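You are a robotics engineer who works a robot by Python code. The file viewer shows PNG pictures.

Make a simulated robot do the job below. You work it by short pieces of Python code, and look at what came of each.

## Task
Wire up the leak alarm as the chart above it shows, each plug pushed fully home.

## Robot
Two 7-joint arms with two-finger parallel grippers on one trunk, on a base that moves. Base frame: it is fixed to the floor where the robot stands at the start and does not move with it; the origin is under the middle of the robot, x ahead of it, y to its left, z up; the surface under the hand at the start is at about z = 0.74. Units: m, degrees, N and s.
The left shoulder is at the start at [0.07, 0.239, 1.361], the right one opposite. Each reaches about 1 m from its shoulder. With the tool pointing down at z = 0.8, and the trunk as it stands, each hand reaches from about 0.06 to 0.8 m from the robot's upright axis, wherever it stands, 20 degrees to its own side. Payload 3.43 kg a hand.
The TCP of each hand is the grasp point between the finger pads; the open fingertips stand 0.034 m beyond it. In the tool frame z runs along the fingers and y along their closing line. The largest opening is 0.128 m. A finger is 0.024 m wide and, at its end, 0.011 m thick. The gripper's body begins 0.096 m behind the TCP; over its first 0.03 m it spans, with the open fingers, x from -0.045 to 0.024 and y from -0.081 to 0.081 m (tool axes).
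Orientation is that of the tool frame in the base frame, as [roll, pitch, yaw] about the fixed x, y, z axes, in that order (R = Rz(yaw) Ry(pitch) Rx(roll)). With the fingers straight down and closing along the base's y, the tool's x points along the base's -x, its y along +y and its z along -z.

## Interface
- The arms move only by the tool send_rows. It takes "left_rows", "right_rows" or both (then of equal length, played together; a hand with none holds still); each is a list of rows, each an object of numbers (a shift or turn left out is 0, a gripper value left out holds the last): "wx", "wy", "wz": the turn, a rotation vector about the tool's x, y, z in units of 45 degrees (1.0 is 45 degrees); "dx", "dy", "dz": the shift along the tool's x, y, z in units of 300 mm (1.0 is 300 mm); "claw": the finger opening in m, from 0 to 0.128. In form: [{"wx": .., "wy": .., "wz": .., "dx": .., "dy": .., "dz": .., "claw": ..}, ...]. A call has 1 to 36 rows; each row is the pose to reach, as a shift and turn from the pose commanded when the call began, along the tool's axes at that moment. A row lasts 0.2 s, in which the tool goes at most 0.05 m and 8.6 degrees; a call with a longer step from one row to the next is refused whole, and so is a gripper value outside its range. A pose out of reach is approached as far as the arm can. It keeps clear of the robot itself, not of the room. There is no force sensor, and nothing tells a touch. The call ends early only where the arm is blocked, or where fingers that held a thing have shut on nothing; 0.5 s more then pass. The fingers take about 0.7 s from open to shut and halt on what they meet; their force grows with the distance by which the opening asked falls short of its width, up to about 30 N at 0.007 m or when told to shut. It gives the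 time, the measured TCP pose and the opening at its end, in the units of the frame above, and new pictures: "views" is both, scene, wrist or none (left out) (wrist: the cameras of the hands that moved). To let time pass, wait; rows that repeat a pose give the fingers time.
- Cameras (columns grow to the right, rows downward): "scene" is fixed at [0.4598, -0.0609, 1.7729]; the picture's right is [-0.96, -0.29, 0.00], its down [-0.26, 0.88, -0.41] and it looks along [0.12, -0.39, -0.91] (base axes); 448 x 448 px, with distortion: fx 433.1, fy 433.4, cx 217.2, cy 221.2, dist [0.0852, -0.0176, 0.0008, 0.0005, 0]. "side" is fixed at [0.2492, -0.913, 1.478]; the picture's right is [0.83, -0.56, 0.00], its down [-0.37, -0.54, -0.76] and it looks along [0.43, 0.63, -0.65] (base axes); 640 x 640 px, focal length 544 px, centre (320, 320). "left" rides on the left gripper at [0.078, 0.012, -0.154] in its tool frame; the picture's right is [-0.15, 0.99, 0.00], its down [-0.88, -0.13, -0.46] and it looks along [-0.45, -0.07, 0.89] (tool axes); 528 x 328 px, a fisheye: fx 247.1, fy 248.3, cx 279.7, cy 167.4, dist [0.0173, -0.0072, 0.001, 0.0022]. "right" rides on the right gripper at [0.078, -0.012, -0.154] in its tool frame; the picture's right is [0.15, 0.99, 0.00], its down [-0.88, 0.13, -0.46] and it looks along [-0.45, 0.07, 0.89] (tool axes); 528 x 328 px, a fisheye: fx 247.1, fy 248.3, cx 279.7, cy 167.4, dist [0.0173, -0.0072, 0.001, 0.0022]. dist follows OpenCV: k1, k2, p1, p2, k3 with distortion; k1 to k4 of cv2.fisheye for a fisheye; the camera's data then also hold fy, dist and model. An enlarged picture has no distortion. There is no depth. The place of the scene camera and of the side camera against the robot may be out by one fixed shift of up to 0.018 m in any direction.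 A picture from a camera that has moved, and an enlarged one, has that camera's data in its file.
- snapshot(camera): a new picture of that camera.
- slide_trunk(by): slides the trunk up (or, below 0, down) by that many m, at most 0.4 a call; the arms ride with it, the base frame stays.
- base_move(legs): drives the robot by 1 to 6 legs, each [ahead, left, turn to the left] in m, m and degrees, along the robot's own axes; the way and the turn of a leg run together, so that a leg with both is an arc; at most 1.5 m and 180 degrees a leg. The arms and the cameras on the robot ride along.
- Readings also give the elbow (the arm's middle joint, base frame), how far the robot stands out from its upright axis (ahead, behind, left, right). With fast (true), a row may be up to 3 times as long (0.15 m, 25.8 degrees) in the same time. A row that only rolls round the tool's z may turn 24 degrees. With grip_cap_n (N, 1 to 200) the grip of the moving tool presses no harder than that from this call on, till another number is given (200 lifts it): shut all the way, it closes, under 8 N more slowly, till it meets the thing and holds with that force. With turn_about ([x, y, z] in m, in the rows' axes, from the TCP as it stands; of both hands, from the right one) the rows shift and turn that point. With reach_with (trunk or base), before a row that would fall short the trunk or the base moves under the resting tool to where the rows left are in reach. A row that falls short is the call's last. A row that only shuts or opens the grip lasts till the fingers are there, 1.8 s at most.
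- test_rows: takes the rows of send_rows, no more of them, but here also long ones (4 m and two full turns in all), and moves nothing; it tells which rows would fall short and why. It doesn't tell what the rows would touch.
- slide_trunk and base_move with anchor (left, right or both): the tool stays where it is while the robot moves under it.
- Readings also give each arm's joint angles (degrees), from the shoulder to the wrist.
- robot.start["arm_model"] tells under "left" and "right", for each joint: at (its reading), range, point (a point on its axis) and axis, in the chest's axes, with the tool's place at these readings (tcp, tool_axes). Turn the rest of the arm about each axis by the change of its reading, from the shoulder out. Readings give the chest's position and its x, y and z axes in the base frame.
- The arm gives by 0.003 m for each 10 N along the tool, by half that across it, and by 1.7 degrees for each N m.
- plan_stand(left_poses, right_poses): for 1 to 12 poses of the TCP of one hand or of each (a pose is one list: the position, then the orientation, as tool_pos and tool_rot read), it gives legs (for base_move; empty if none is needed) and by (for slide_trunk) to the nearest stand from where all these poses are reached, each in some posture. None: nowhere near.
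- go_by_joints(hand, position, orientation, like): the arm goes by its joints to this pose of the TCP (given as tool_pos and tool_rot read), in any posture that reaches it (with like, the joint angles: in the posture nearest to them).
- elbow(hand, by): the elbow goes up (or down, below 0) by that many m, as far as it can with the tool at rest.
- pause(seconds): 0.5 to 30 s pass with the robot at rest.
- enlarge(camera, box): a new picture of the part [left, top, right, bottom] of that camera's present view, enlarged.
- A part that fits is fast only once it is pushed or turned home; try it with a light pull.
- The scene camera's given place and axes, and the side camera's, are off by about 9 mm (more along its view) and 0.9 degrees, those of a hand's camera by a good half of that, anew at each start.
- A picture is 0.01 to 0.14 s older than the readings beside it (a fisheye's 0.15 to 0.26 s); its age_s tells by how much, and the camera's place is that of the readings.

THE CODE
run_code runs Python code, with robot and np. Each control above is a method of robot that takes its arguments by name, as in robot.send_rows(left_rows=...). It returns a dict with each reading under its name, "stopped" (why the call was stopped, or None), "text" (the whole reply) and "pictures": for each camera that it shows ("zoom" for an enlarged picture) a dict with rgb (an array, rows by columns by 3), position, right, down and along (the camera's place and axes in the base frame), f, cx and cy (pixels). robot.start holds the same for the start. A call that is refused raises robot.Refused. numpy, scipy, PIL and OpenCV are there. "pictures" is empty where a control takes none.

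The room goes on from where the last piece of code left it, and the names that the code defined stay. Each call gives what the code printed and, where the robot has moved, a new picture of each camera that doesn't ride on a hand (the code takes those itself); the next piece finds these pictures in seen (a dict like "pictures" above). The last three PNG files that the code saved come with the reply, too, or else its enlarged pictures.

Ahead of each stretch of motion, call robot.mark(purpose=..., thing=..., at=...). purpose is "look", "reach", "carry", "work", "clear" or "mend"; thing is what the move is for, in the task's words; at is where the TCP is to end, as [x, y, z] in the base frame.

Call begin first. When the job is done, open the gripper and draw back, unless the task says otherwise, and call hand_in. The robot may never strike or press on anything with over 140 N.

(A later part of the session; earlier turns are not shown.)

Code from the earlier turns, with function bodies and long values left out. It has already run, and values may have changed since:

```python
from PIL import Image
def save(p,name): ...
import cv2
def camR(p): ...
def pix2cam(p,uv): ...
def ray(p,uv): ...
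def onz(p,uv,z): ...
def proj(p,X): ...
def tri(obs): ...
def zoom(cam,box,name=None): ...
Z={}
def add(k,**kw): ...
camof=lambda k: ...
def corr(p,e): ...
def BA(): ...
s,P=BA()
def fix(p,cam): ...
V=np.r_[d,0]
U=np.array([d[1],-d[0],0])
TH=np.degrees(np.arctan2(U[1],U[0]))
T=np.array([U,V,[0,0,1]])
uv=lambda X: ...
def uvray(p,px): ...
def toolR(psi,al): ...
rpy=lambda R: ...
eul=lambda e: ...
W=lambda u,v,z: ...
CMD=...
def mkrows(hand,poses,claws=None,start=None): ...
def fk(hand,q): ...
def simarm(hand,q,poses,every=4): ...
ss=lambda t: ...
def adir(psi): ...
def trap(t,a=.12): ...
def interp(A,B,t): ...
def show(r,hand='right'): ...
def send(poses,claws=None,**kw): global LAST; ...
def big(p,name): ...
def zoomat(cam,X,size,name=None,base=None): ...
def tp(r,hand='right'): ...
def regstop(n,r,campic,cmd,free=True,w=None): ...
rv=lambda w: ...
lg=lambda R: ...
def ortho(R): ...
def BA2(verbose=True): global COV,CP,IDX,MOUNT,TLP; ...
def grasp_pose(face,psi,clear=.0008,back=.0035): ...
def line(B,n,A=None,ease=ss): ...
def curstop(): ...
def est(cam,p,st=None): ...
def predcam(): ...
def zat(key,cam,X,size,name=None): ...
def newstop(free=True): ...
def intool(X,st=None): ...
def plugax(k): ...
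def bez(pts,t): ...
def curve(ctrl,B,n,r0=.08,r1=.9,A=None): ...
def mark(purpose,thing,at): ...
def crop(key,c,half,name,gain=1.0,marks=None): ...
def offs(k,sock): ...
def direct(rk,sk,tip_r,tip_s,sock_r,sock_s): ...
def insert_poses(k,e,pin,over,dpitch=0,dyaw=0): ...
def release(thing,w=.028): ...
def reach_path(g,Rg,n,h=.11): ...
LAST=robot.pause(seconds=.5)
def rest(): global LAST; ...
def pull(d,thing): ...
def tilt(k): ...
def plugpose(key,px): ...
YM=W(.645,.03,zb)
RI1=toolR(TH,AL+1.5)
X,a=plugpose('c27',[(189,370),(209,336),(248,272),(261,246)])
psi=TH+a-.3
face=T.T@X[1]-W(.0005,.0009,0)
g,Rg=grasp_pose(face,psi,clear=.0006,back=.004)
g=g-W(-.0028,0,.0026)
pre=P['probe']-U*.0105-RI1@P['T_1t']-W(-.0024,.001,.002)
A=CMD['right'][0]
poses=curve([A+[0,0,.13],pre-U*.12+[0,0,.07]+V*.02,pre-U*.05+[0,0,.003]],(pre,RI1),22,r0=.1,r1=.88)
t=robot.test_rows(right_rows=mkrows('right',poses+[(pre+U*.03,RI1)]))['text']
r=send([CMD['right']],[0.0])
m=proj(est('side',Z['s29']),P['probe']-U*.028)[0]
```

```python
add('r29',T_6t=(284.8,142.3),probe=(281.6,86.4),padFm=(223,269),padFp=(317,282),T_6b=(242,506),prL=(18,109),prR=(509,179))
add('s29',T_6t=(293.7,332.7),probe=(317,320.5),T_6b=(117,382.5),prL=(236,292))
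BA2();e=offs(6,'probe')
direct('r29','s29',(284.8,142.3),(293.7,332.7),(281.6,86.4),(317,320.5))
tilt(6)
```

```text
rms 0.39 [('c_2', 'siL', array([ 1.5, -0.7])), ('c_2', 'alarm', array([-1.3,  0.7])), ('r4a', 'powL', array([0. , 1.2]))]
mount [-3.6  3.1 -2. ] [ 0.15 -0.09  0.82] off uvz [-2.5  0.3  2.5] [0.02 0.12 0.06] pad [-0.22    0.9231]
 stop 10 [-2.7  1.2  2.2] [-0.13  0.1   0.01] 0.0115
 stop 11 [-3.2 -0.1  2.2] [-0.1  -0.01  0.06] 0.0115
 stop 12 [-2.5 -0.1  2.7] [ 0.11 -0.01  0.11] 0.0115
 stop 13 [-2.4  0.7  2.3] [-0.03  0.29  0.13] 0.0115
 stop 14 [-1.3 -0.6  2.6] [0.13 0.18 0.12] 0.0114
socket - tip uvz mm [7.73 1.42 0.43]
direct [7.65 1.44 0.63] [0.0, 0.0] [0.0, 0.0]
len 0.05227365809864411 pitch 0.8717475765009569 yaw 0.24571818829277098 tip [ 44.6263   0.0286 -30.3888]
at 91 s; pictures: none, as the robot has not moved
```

```python
e=np.array([.0077,.00143,.0005])
poses=insert_poses(6,e,.0144,.008,dpitch=-.6,dyaw=0)
mark('work','push the yellow plug home in the washer probe',poses[-1][0])
send(poses);rest();show(LAST)
zat('r30','right',P['probe']-U*.012,88,'a.png');zat('s30','side',P['probe'],106);crop('s30',(305,325),50,'b.png',1.6);crop('r30',(278,135),80,'c.png',2.0)
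```

```text
t 92.6 stopped None | uvz [ 0.8008 -0.3117  0.8156] err mm [-7.8 -0.1  3.7] rot err [-0.18  1.1   0.11] w 0.0114
   q [50.8, 53.3, -78.3, 71.6, -126.8, 45.2, 47.9] elbow [ 0.44  -0.458  1.186] chest [0.0044, -0.001, 1.3609] [0.0012, 0.0016, -0.1]
t 93.1 stopped None | uvz [ 0.8009 -0.3115  0.8156] err mm [-7.7  0.1  3.7] rot err [-0.36  1.2   0.02] w 0.0114
   q [50.8, 53.3, -78.3, 71.5, -126.7, 45.3, 47.8] elbow [ 0.44  -0.458  1.186] chest [0.0043, -0.0011, 1.3609] [0.0013, 0.0015, -0.1]
s30 origin 255 275 scale 8
r30 origin 198 55 scale 5
at 93 s; pictures: scene, side, a.png, b.png, c.png
```

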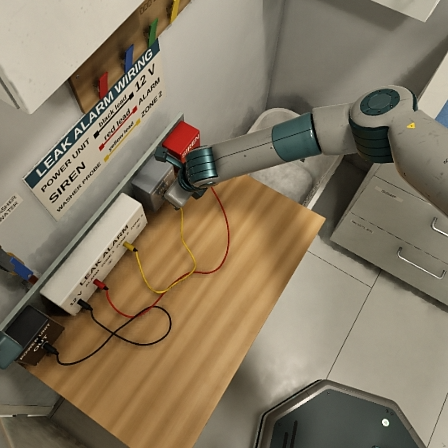

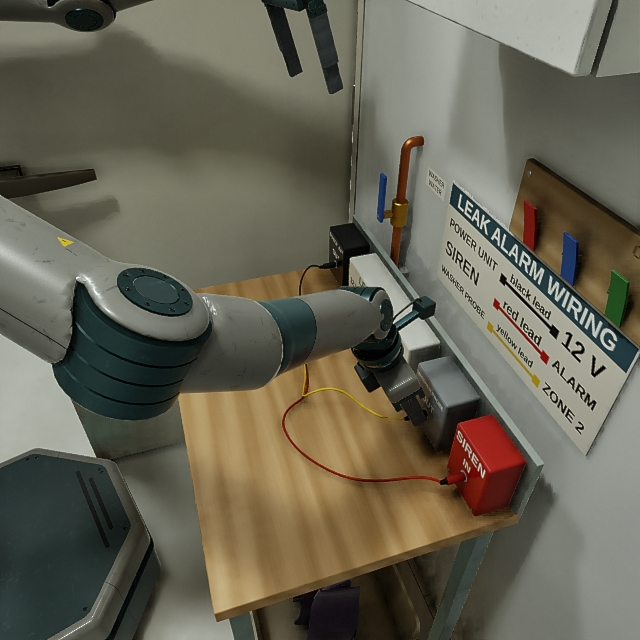

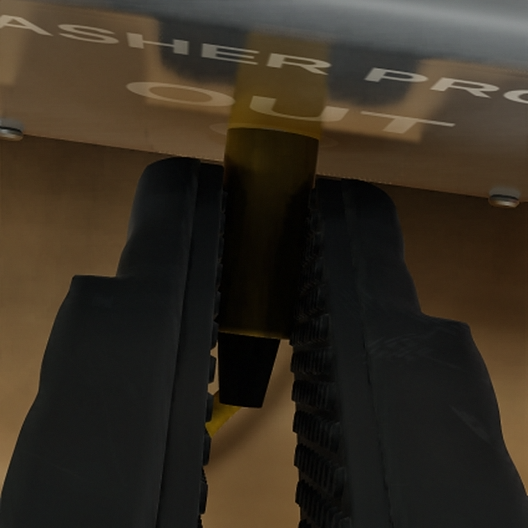

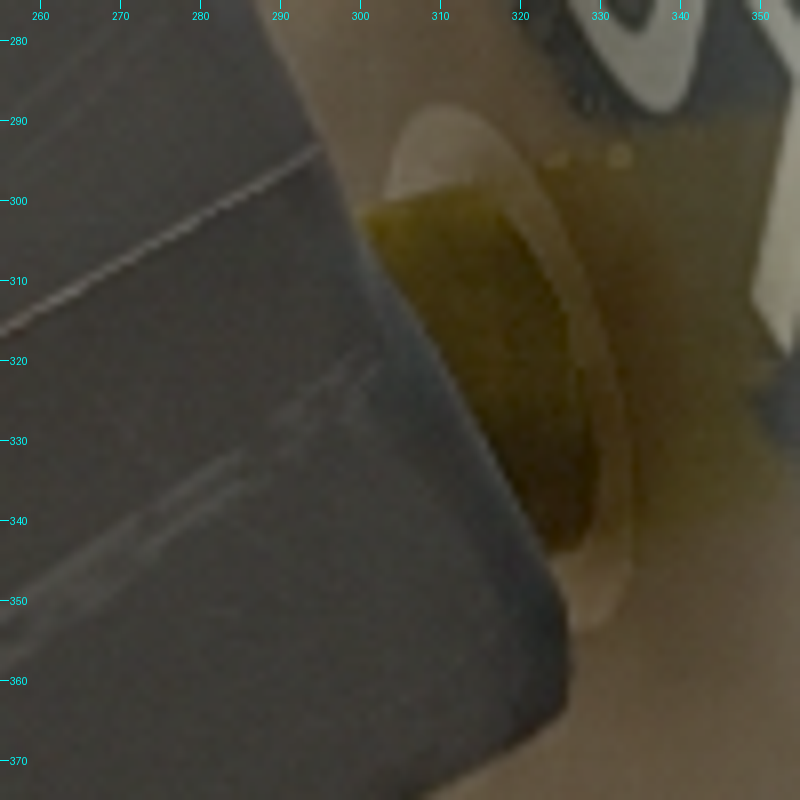

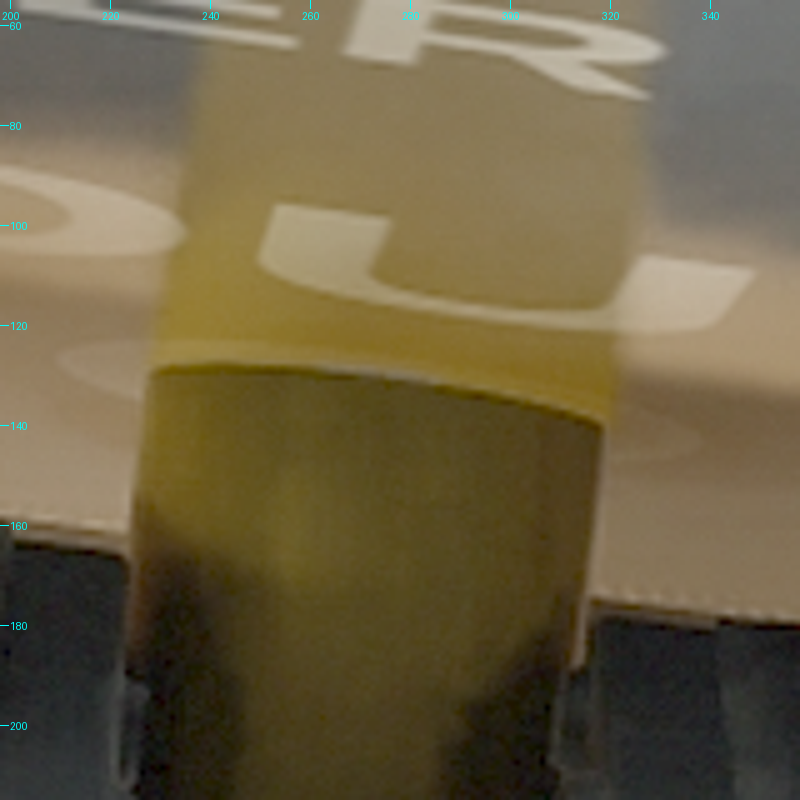

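```python
pull(.0089,'yellow plug in the washer probe')
zat('r31','right',P['probe']-U*.021,88);crop('r31',(278,135),80,'a.png',2.0)
zat('s31','side',P['probe'],106);crop('s31',(305,325),50,'b.png',1.6)
```

```text
t 93.8 stopped None | uvz [ 0.8004 -0.3116  0.8155] err mm [0.6 0.  3.6] rot err [-0.09  0.3   0.15] w 0.0114
   q [50.1, 54.2, -78.0, 73.4, -129.1, 44.9, 50.1] elbow [ 0.435 -0.465  1.185] chest [0.0077, -0.0037, 1.3605] [0.0018, 0.0014, -0.1]
t 94.3 stopped None | uvz [ 0.8003 -0.3116  0.8157] err mm [ 0.5 -0.   3.8] rot err [-0.09  0.2   0.25] w 0.0114
   q [50.1, 54.2, -77.9, 73.5, -129.2, 44.7, 50.1] elbow [ 0.435 -0.465  1.185] chest [0.0076, -0.0036, 1.3606] [0.0015, 0.0014, -0.1]
r31 origin 198 55 scale 5
s31 origin 255 275 scale 8
at 94 s; pictures: scene, side, a.png, b.png
```

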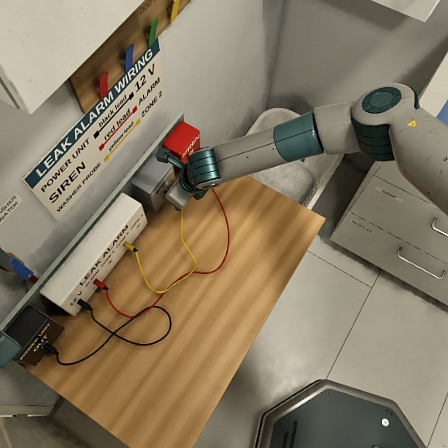

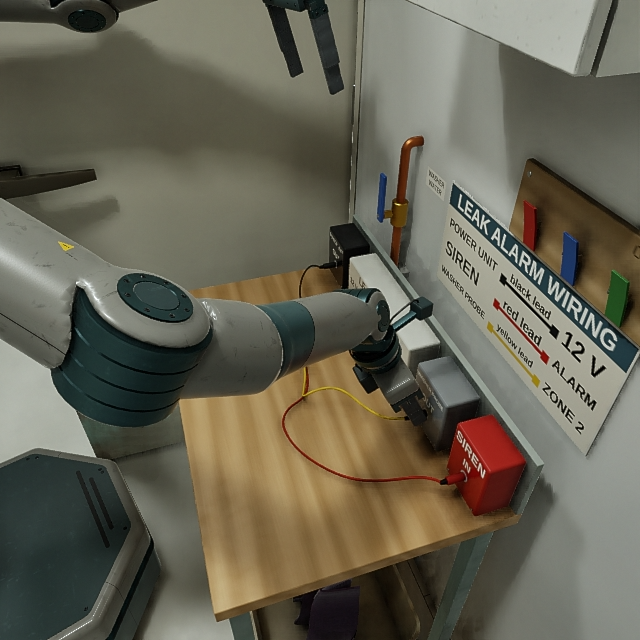

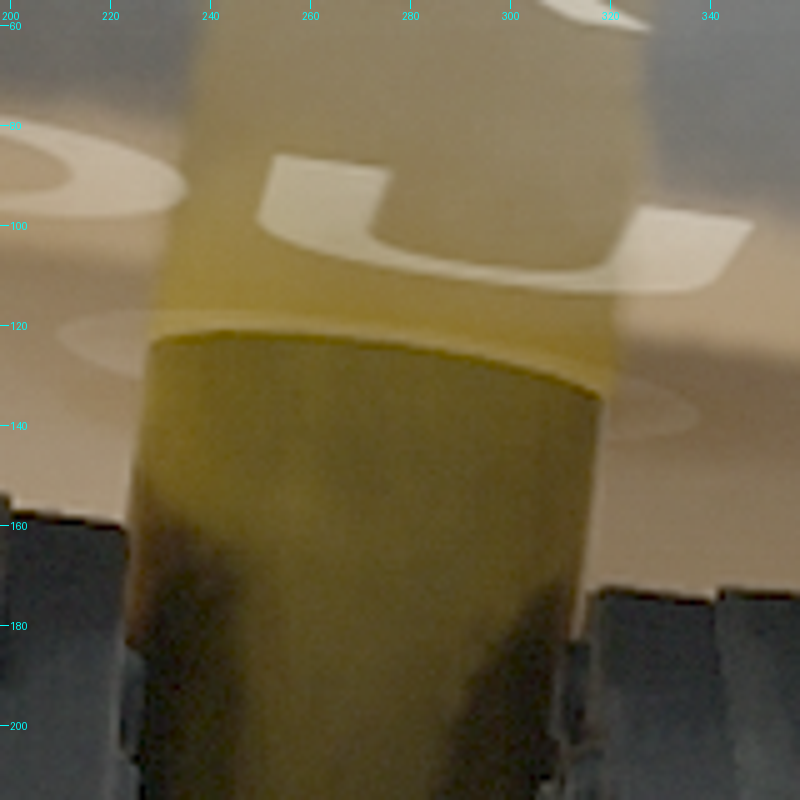

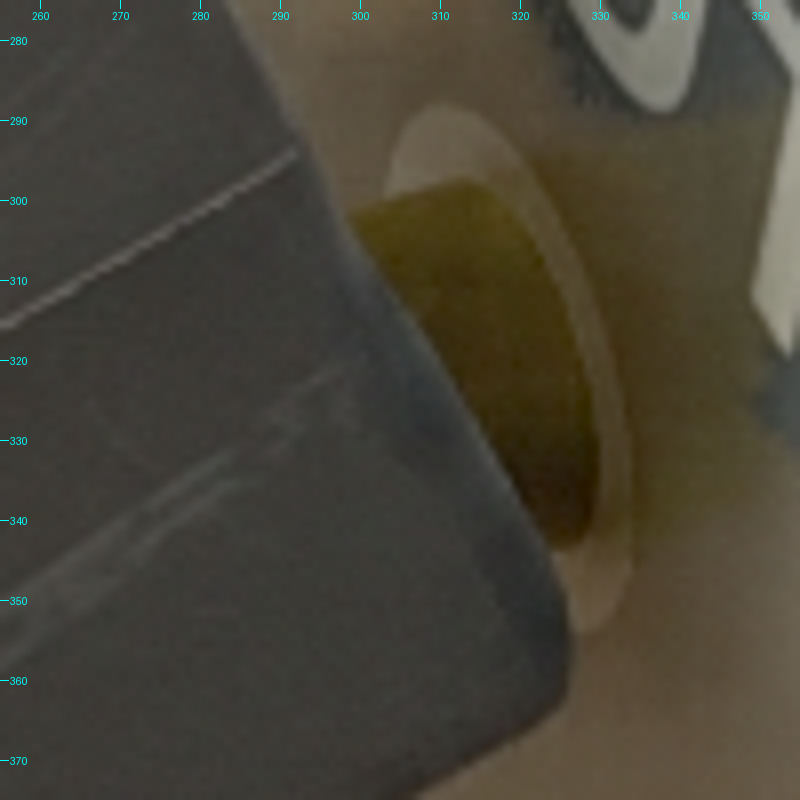

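```python
A,RA=CMD['right'];B=W(.64,-.31,.95)
poses=curve([A+[0,0,.09]-U*.03],(B,RA),10)
t=robot.test_rows(right_rows=mkrows('right',poses))['text'];assert t.startswith('every')
mark('clear','yellow plug in the washer probe',B)
send([(A,RA)]+poses,[.03]+[None]*3+[.05,.07,.09,.11,.128,.128,.128]);rest()
pic=robot.snapshot(camera='right')['pictures']['right'];big(pic,'a.png')
tiles=[]
for cam,names in(('right',['alarm','z2','probe','siren']),('scene',['pow','v12','alarm','z2'])):
    row=[]
    for n in names:
        z=zat('f_'+cam+n,cam,P[n]-U*.012,50 if cam=='right' else 40);row.append(np.array(Image.fromarray((255*(z['rgb']/255.)**(1/1.4)).astype(np.uint8)).resize((380,380),Image.LANCZOS)))
    tiles.append(np.hstack(row))
Image.fromarray(np.vstack(tiles)).save('b.png')
z=zoom('left',[160,5,310,85]);Image.fromarray((255*(z['rgb']/255.)**(1/1.5)).astype(np.uint8)).resize((1056,1056),Image.LANCZOS).save('c.png')
```

```text
max step 0.031 0.0 top 0.95
t 97.2 stopped None | uvz [ 0.6364 -0.312   0.9534] err mm [-3.6 -2.   3.4] rot err [-0.09 -0.2   0.15] w 0.1278
   q [48.5, 76.6, -75.4, 119.3, -137.7, 61.6, 71.5] elbow [ 0.349 -0.574  1.281] chest [0.0049, -0.0044, 1.3596] [0.0014, 0.0015, -0.1]
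at 98 s; pictures: scene, side, a.png, b.png, c.png
```

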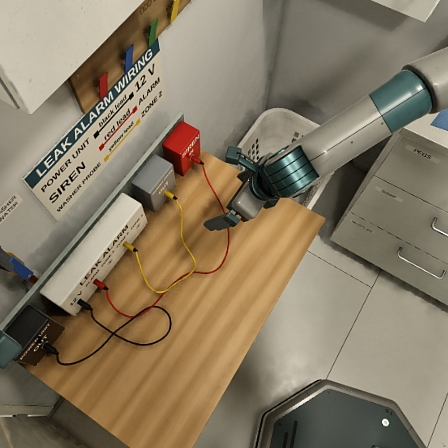

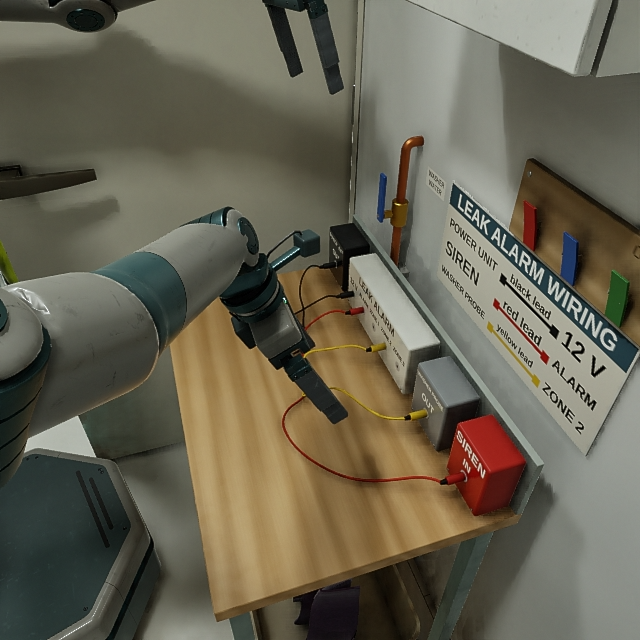

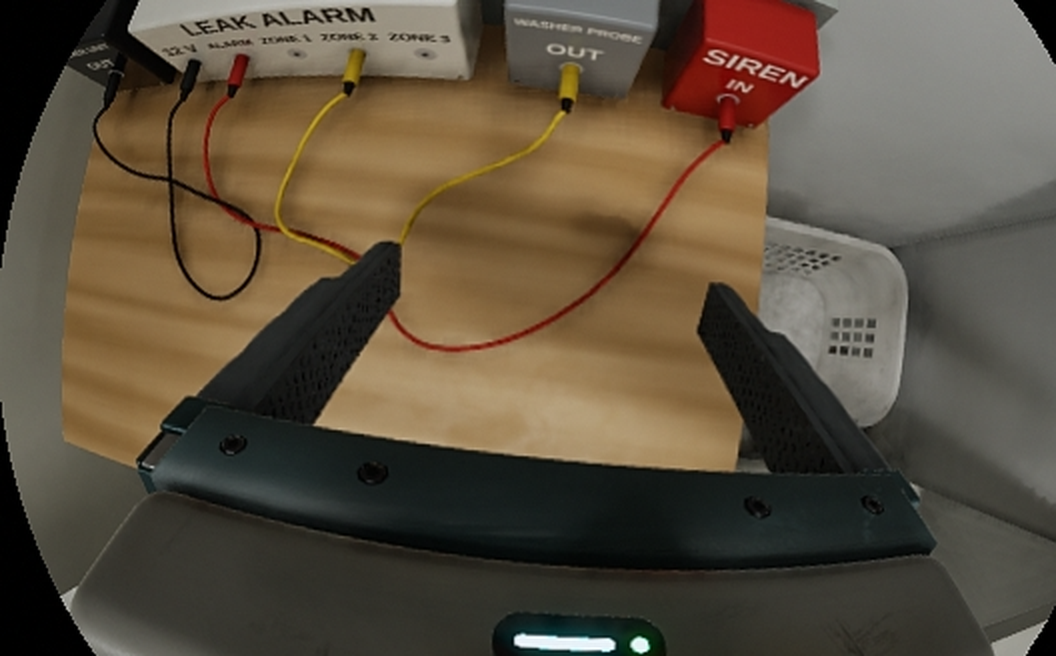

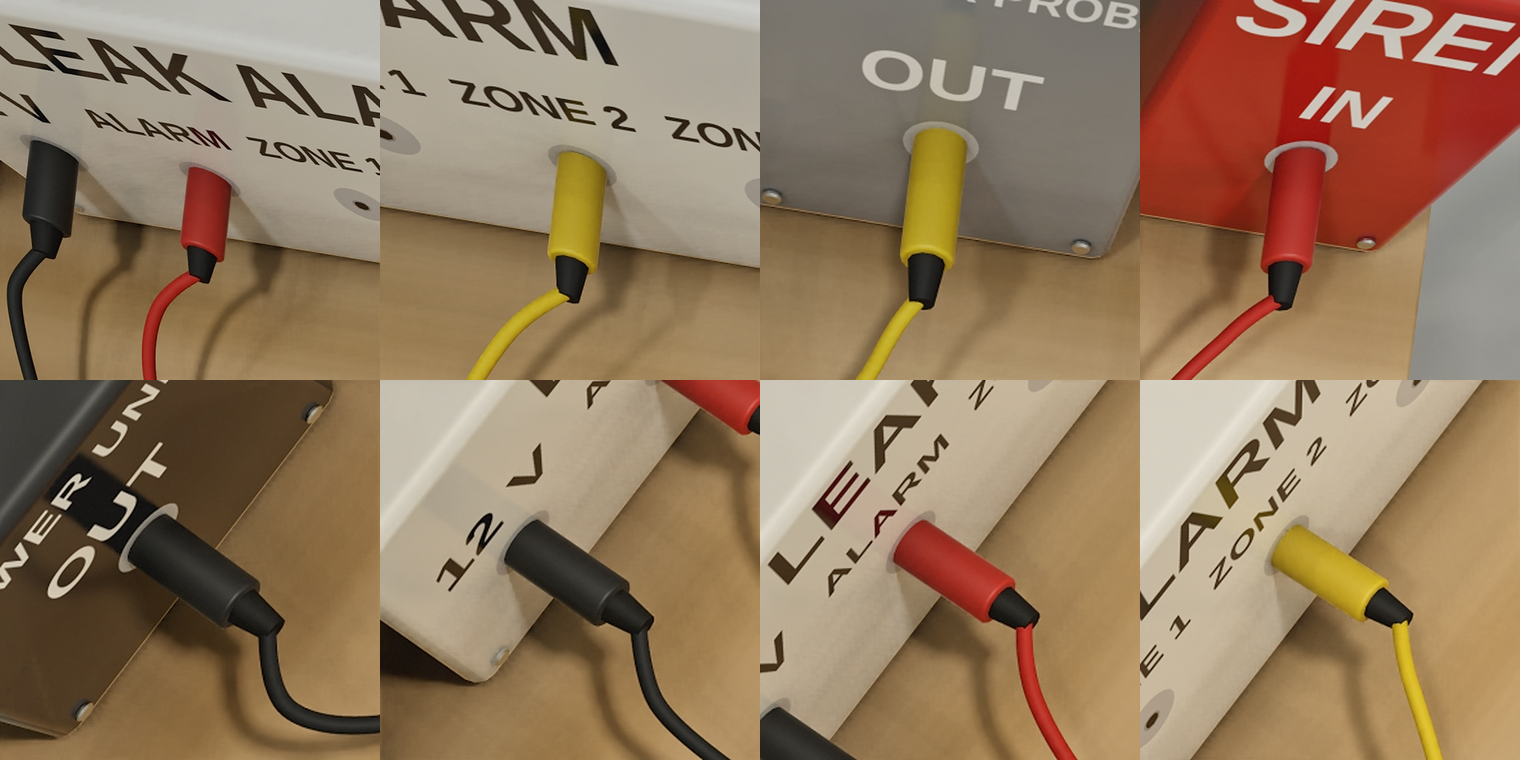

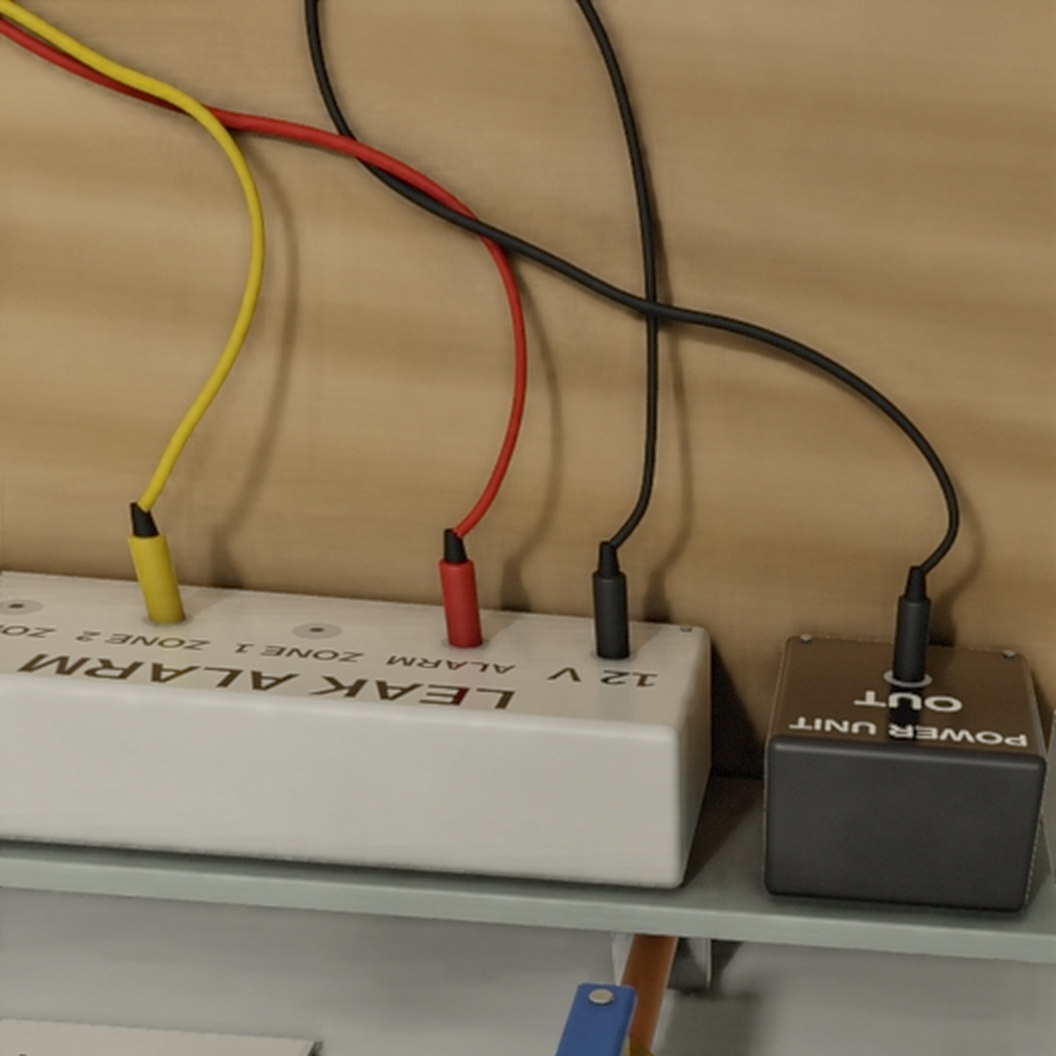

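```python
rows=[[],[]]
for n,key,X in(('pow','s22',P['pow']-V*.04),('v12','s18',P['v12']-V*.02),('alarm','s6',P['alarm']-V*.02),('z2','s26',P['z2']),('probe','s30',P['probe']),('siren','s15b',P['siren']+V*.03)):
    zat('sf'+n,'side',X,106)
    for i,k in enumerate((key,'sf'+n)):
        c=proj(est('side',Z[k]),P[n])[0];M=np.array([[5,0,125-5*c[0]],[0,5,200-5*c[1]]])
        im=cv2.warpAffine((255*(Z[k]['rgb']/255.)**(1/1.6)).astype(np.uint8),M,(250,400),flags=cv2.INTER_CUBIC)
        im[::8,165]=(0,255,0);rows[i].append(im)
Image.fromarray(np.vstack([np.hstack(r) for r in rows])).save('a.png')
```

```text
at 98 s; pictures: a.png
```

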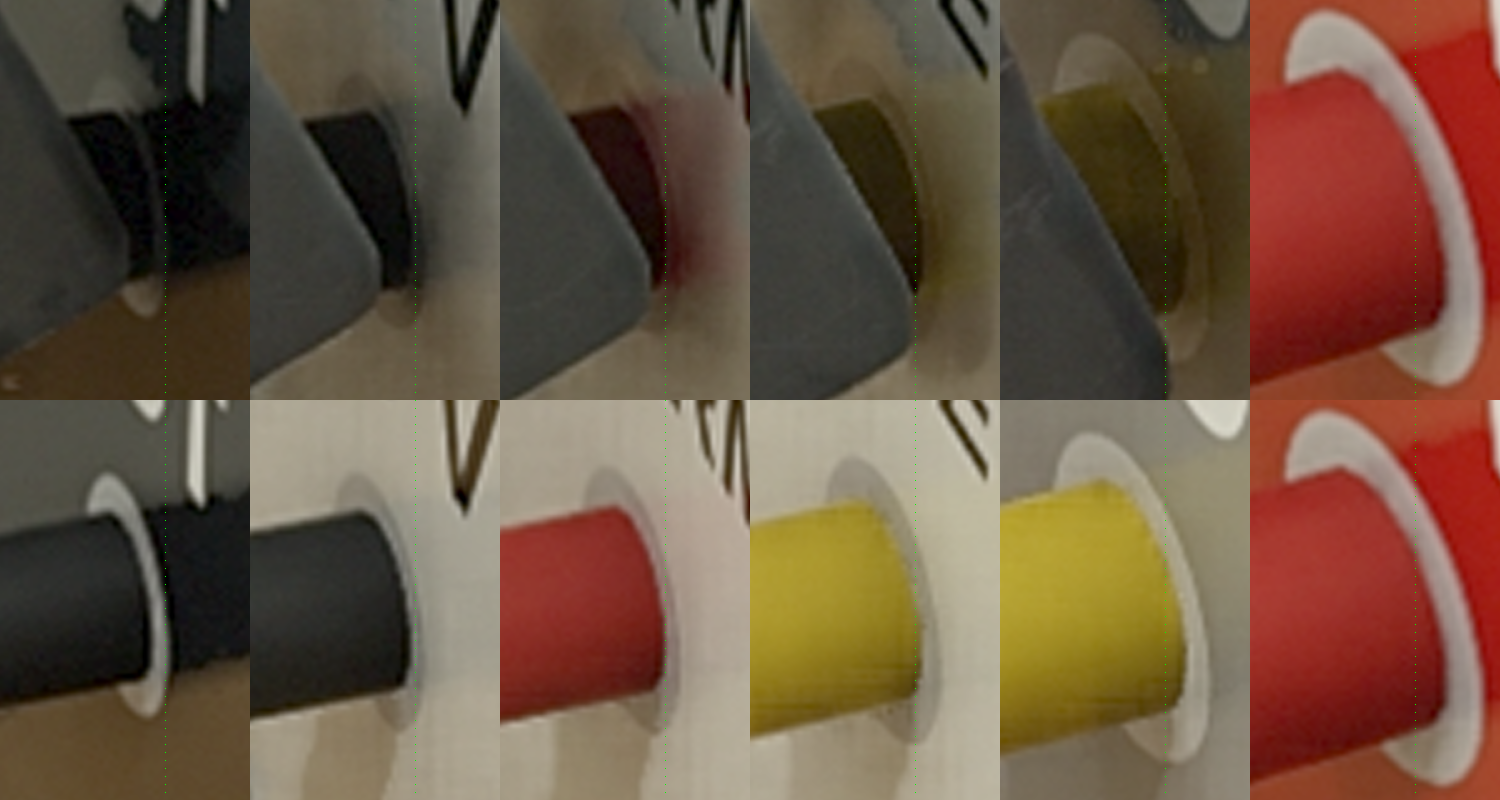

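Request:
hand_in()

```text
Handed in.
```

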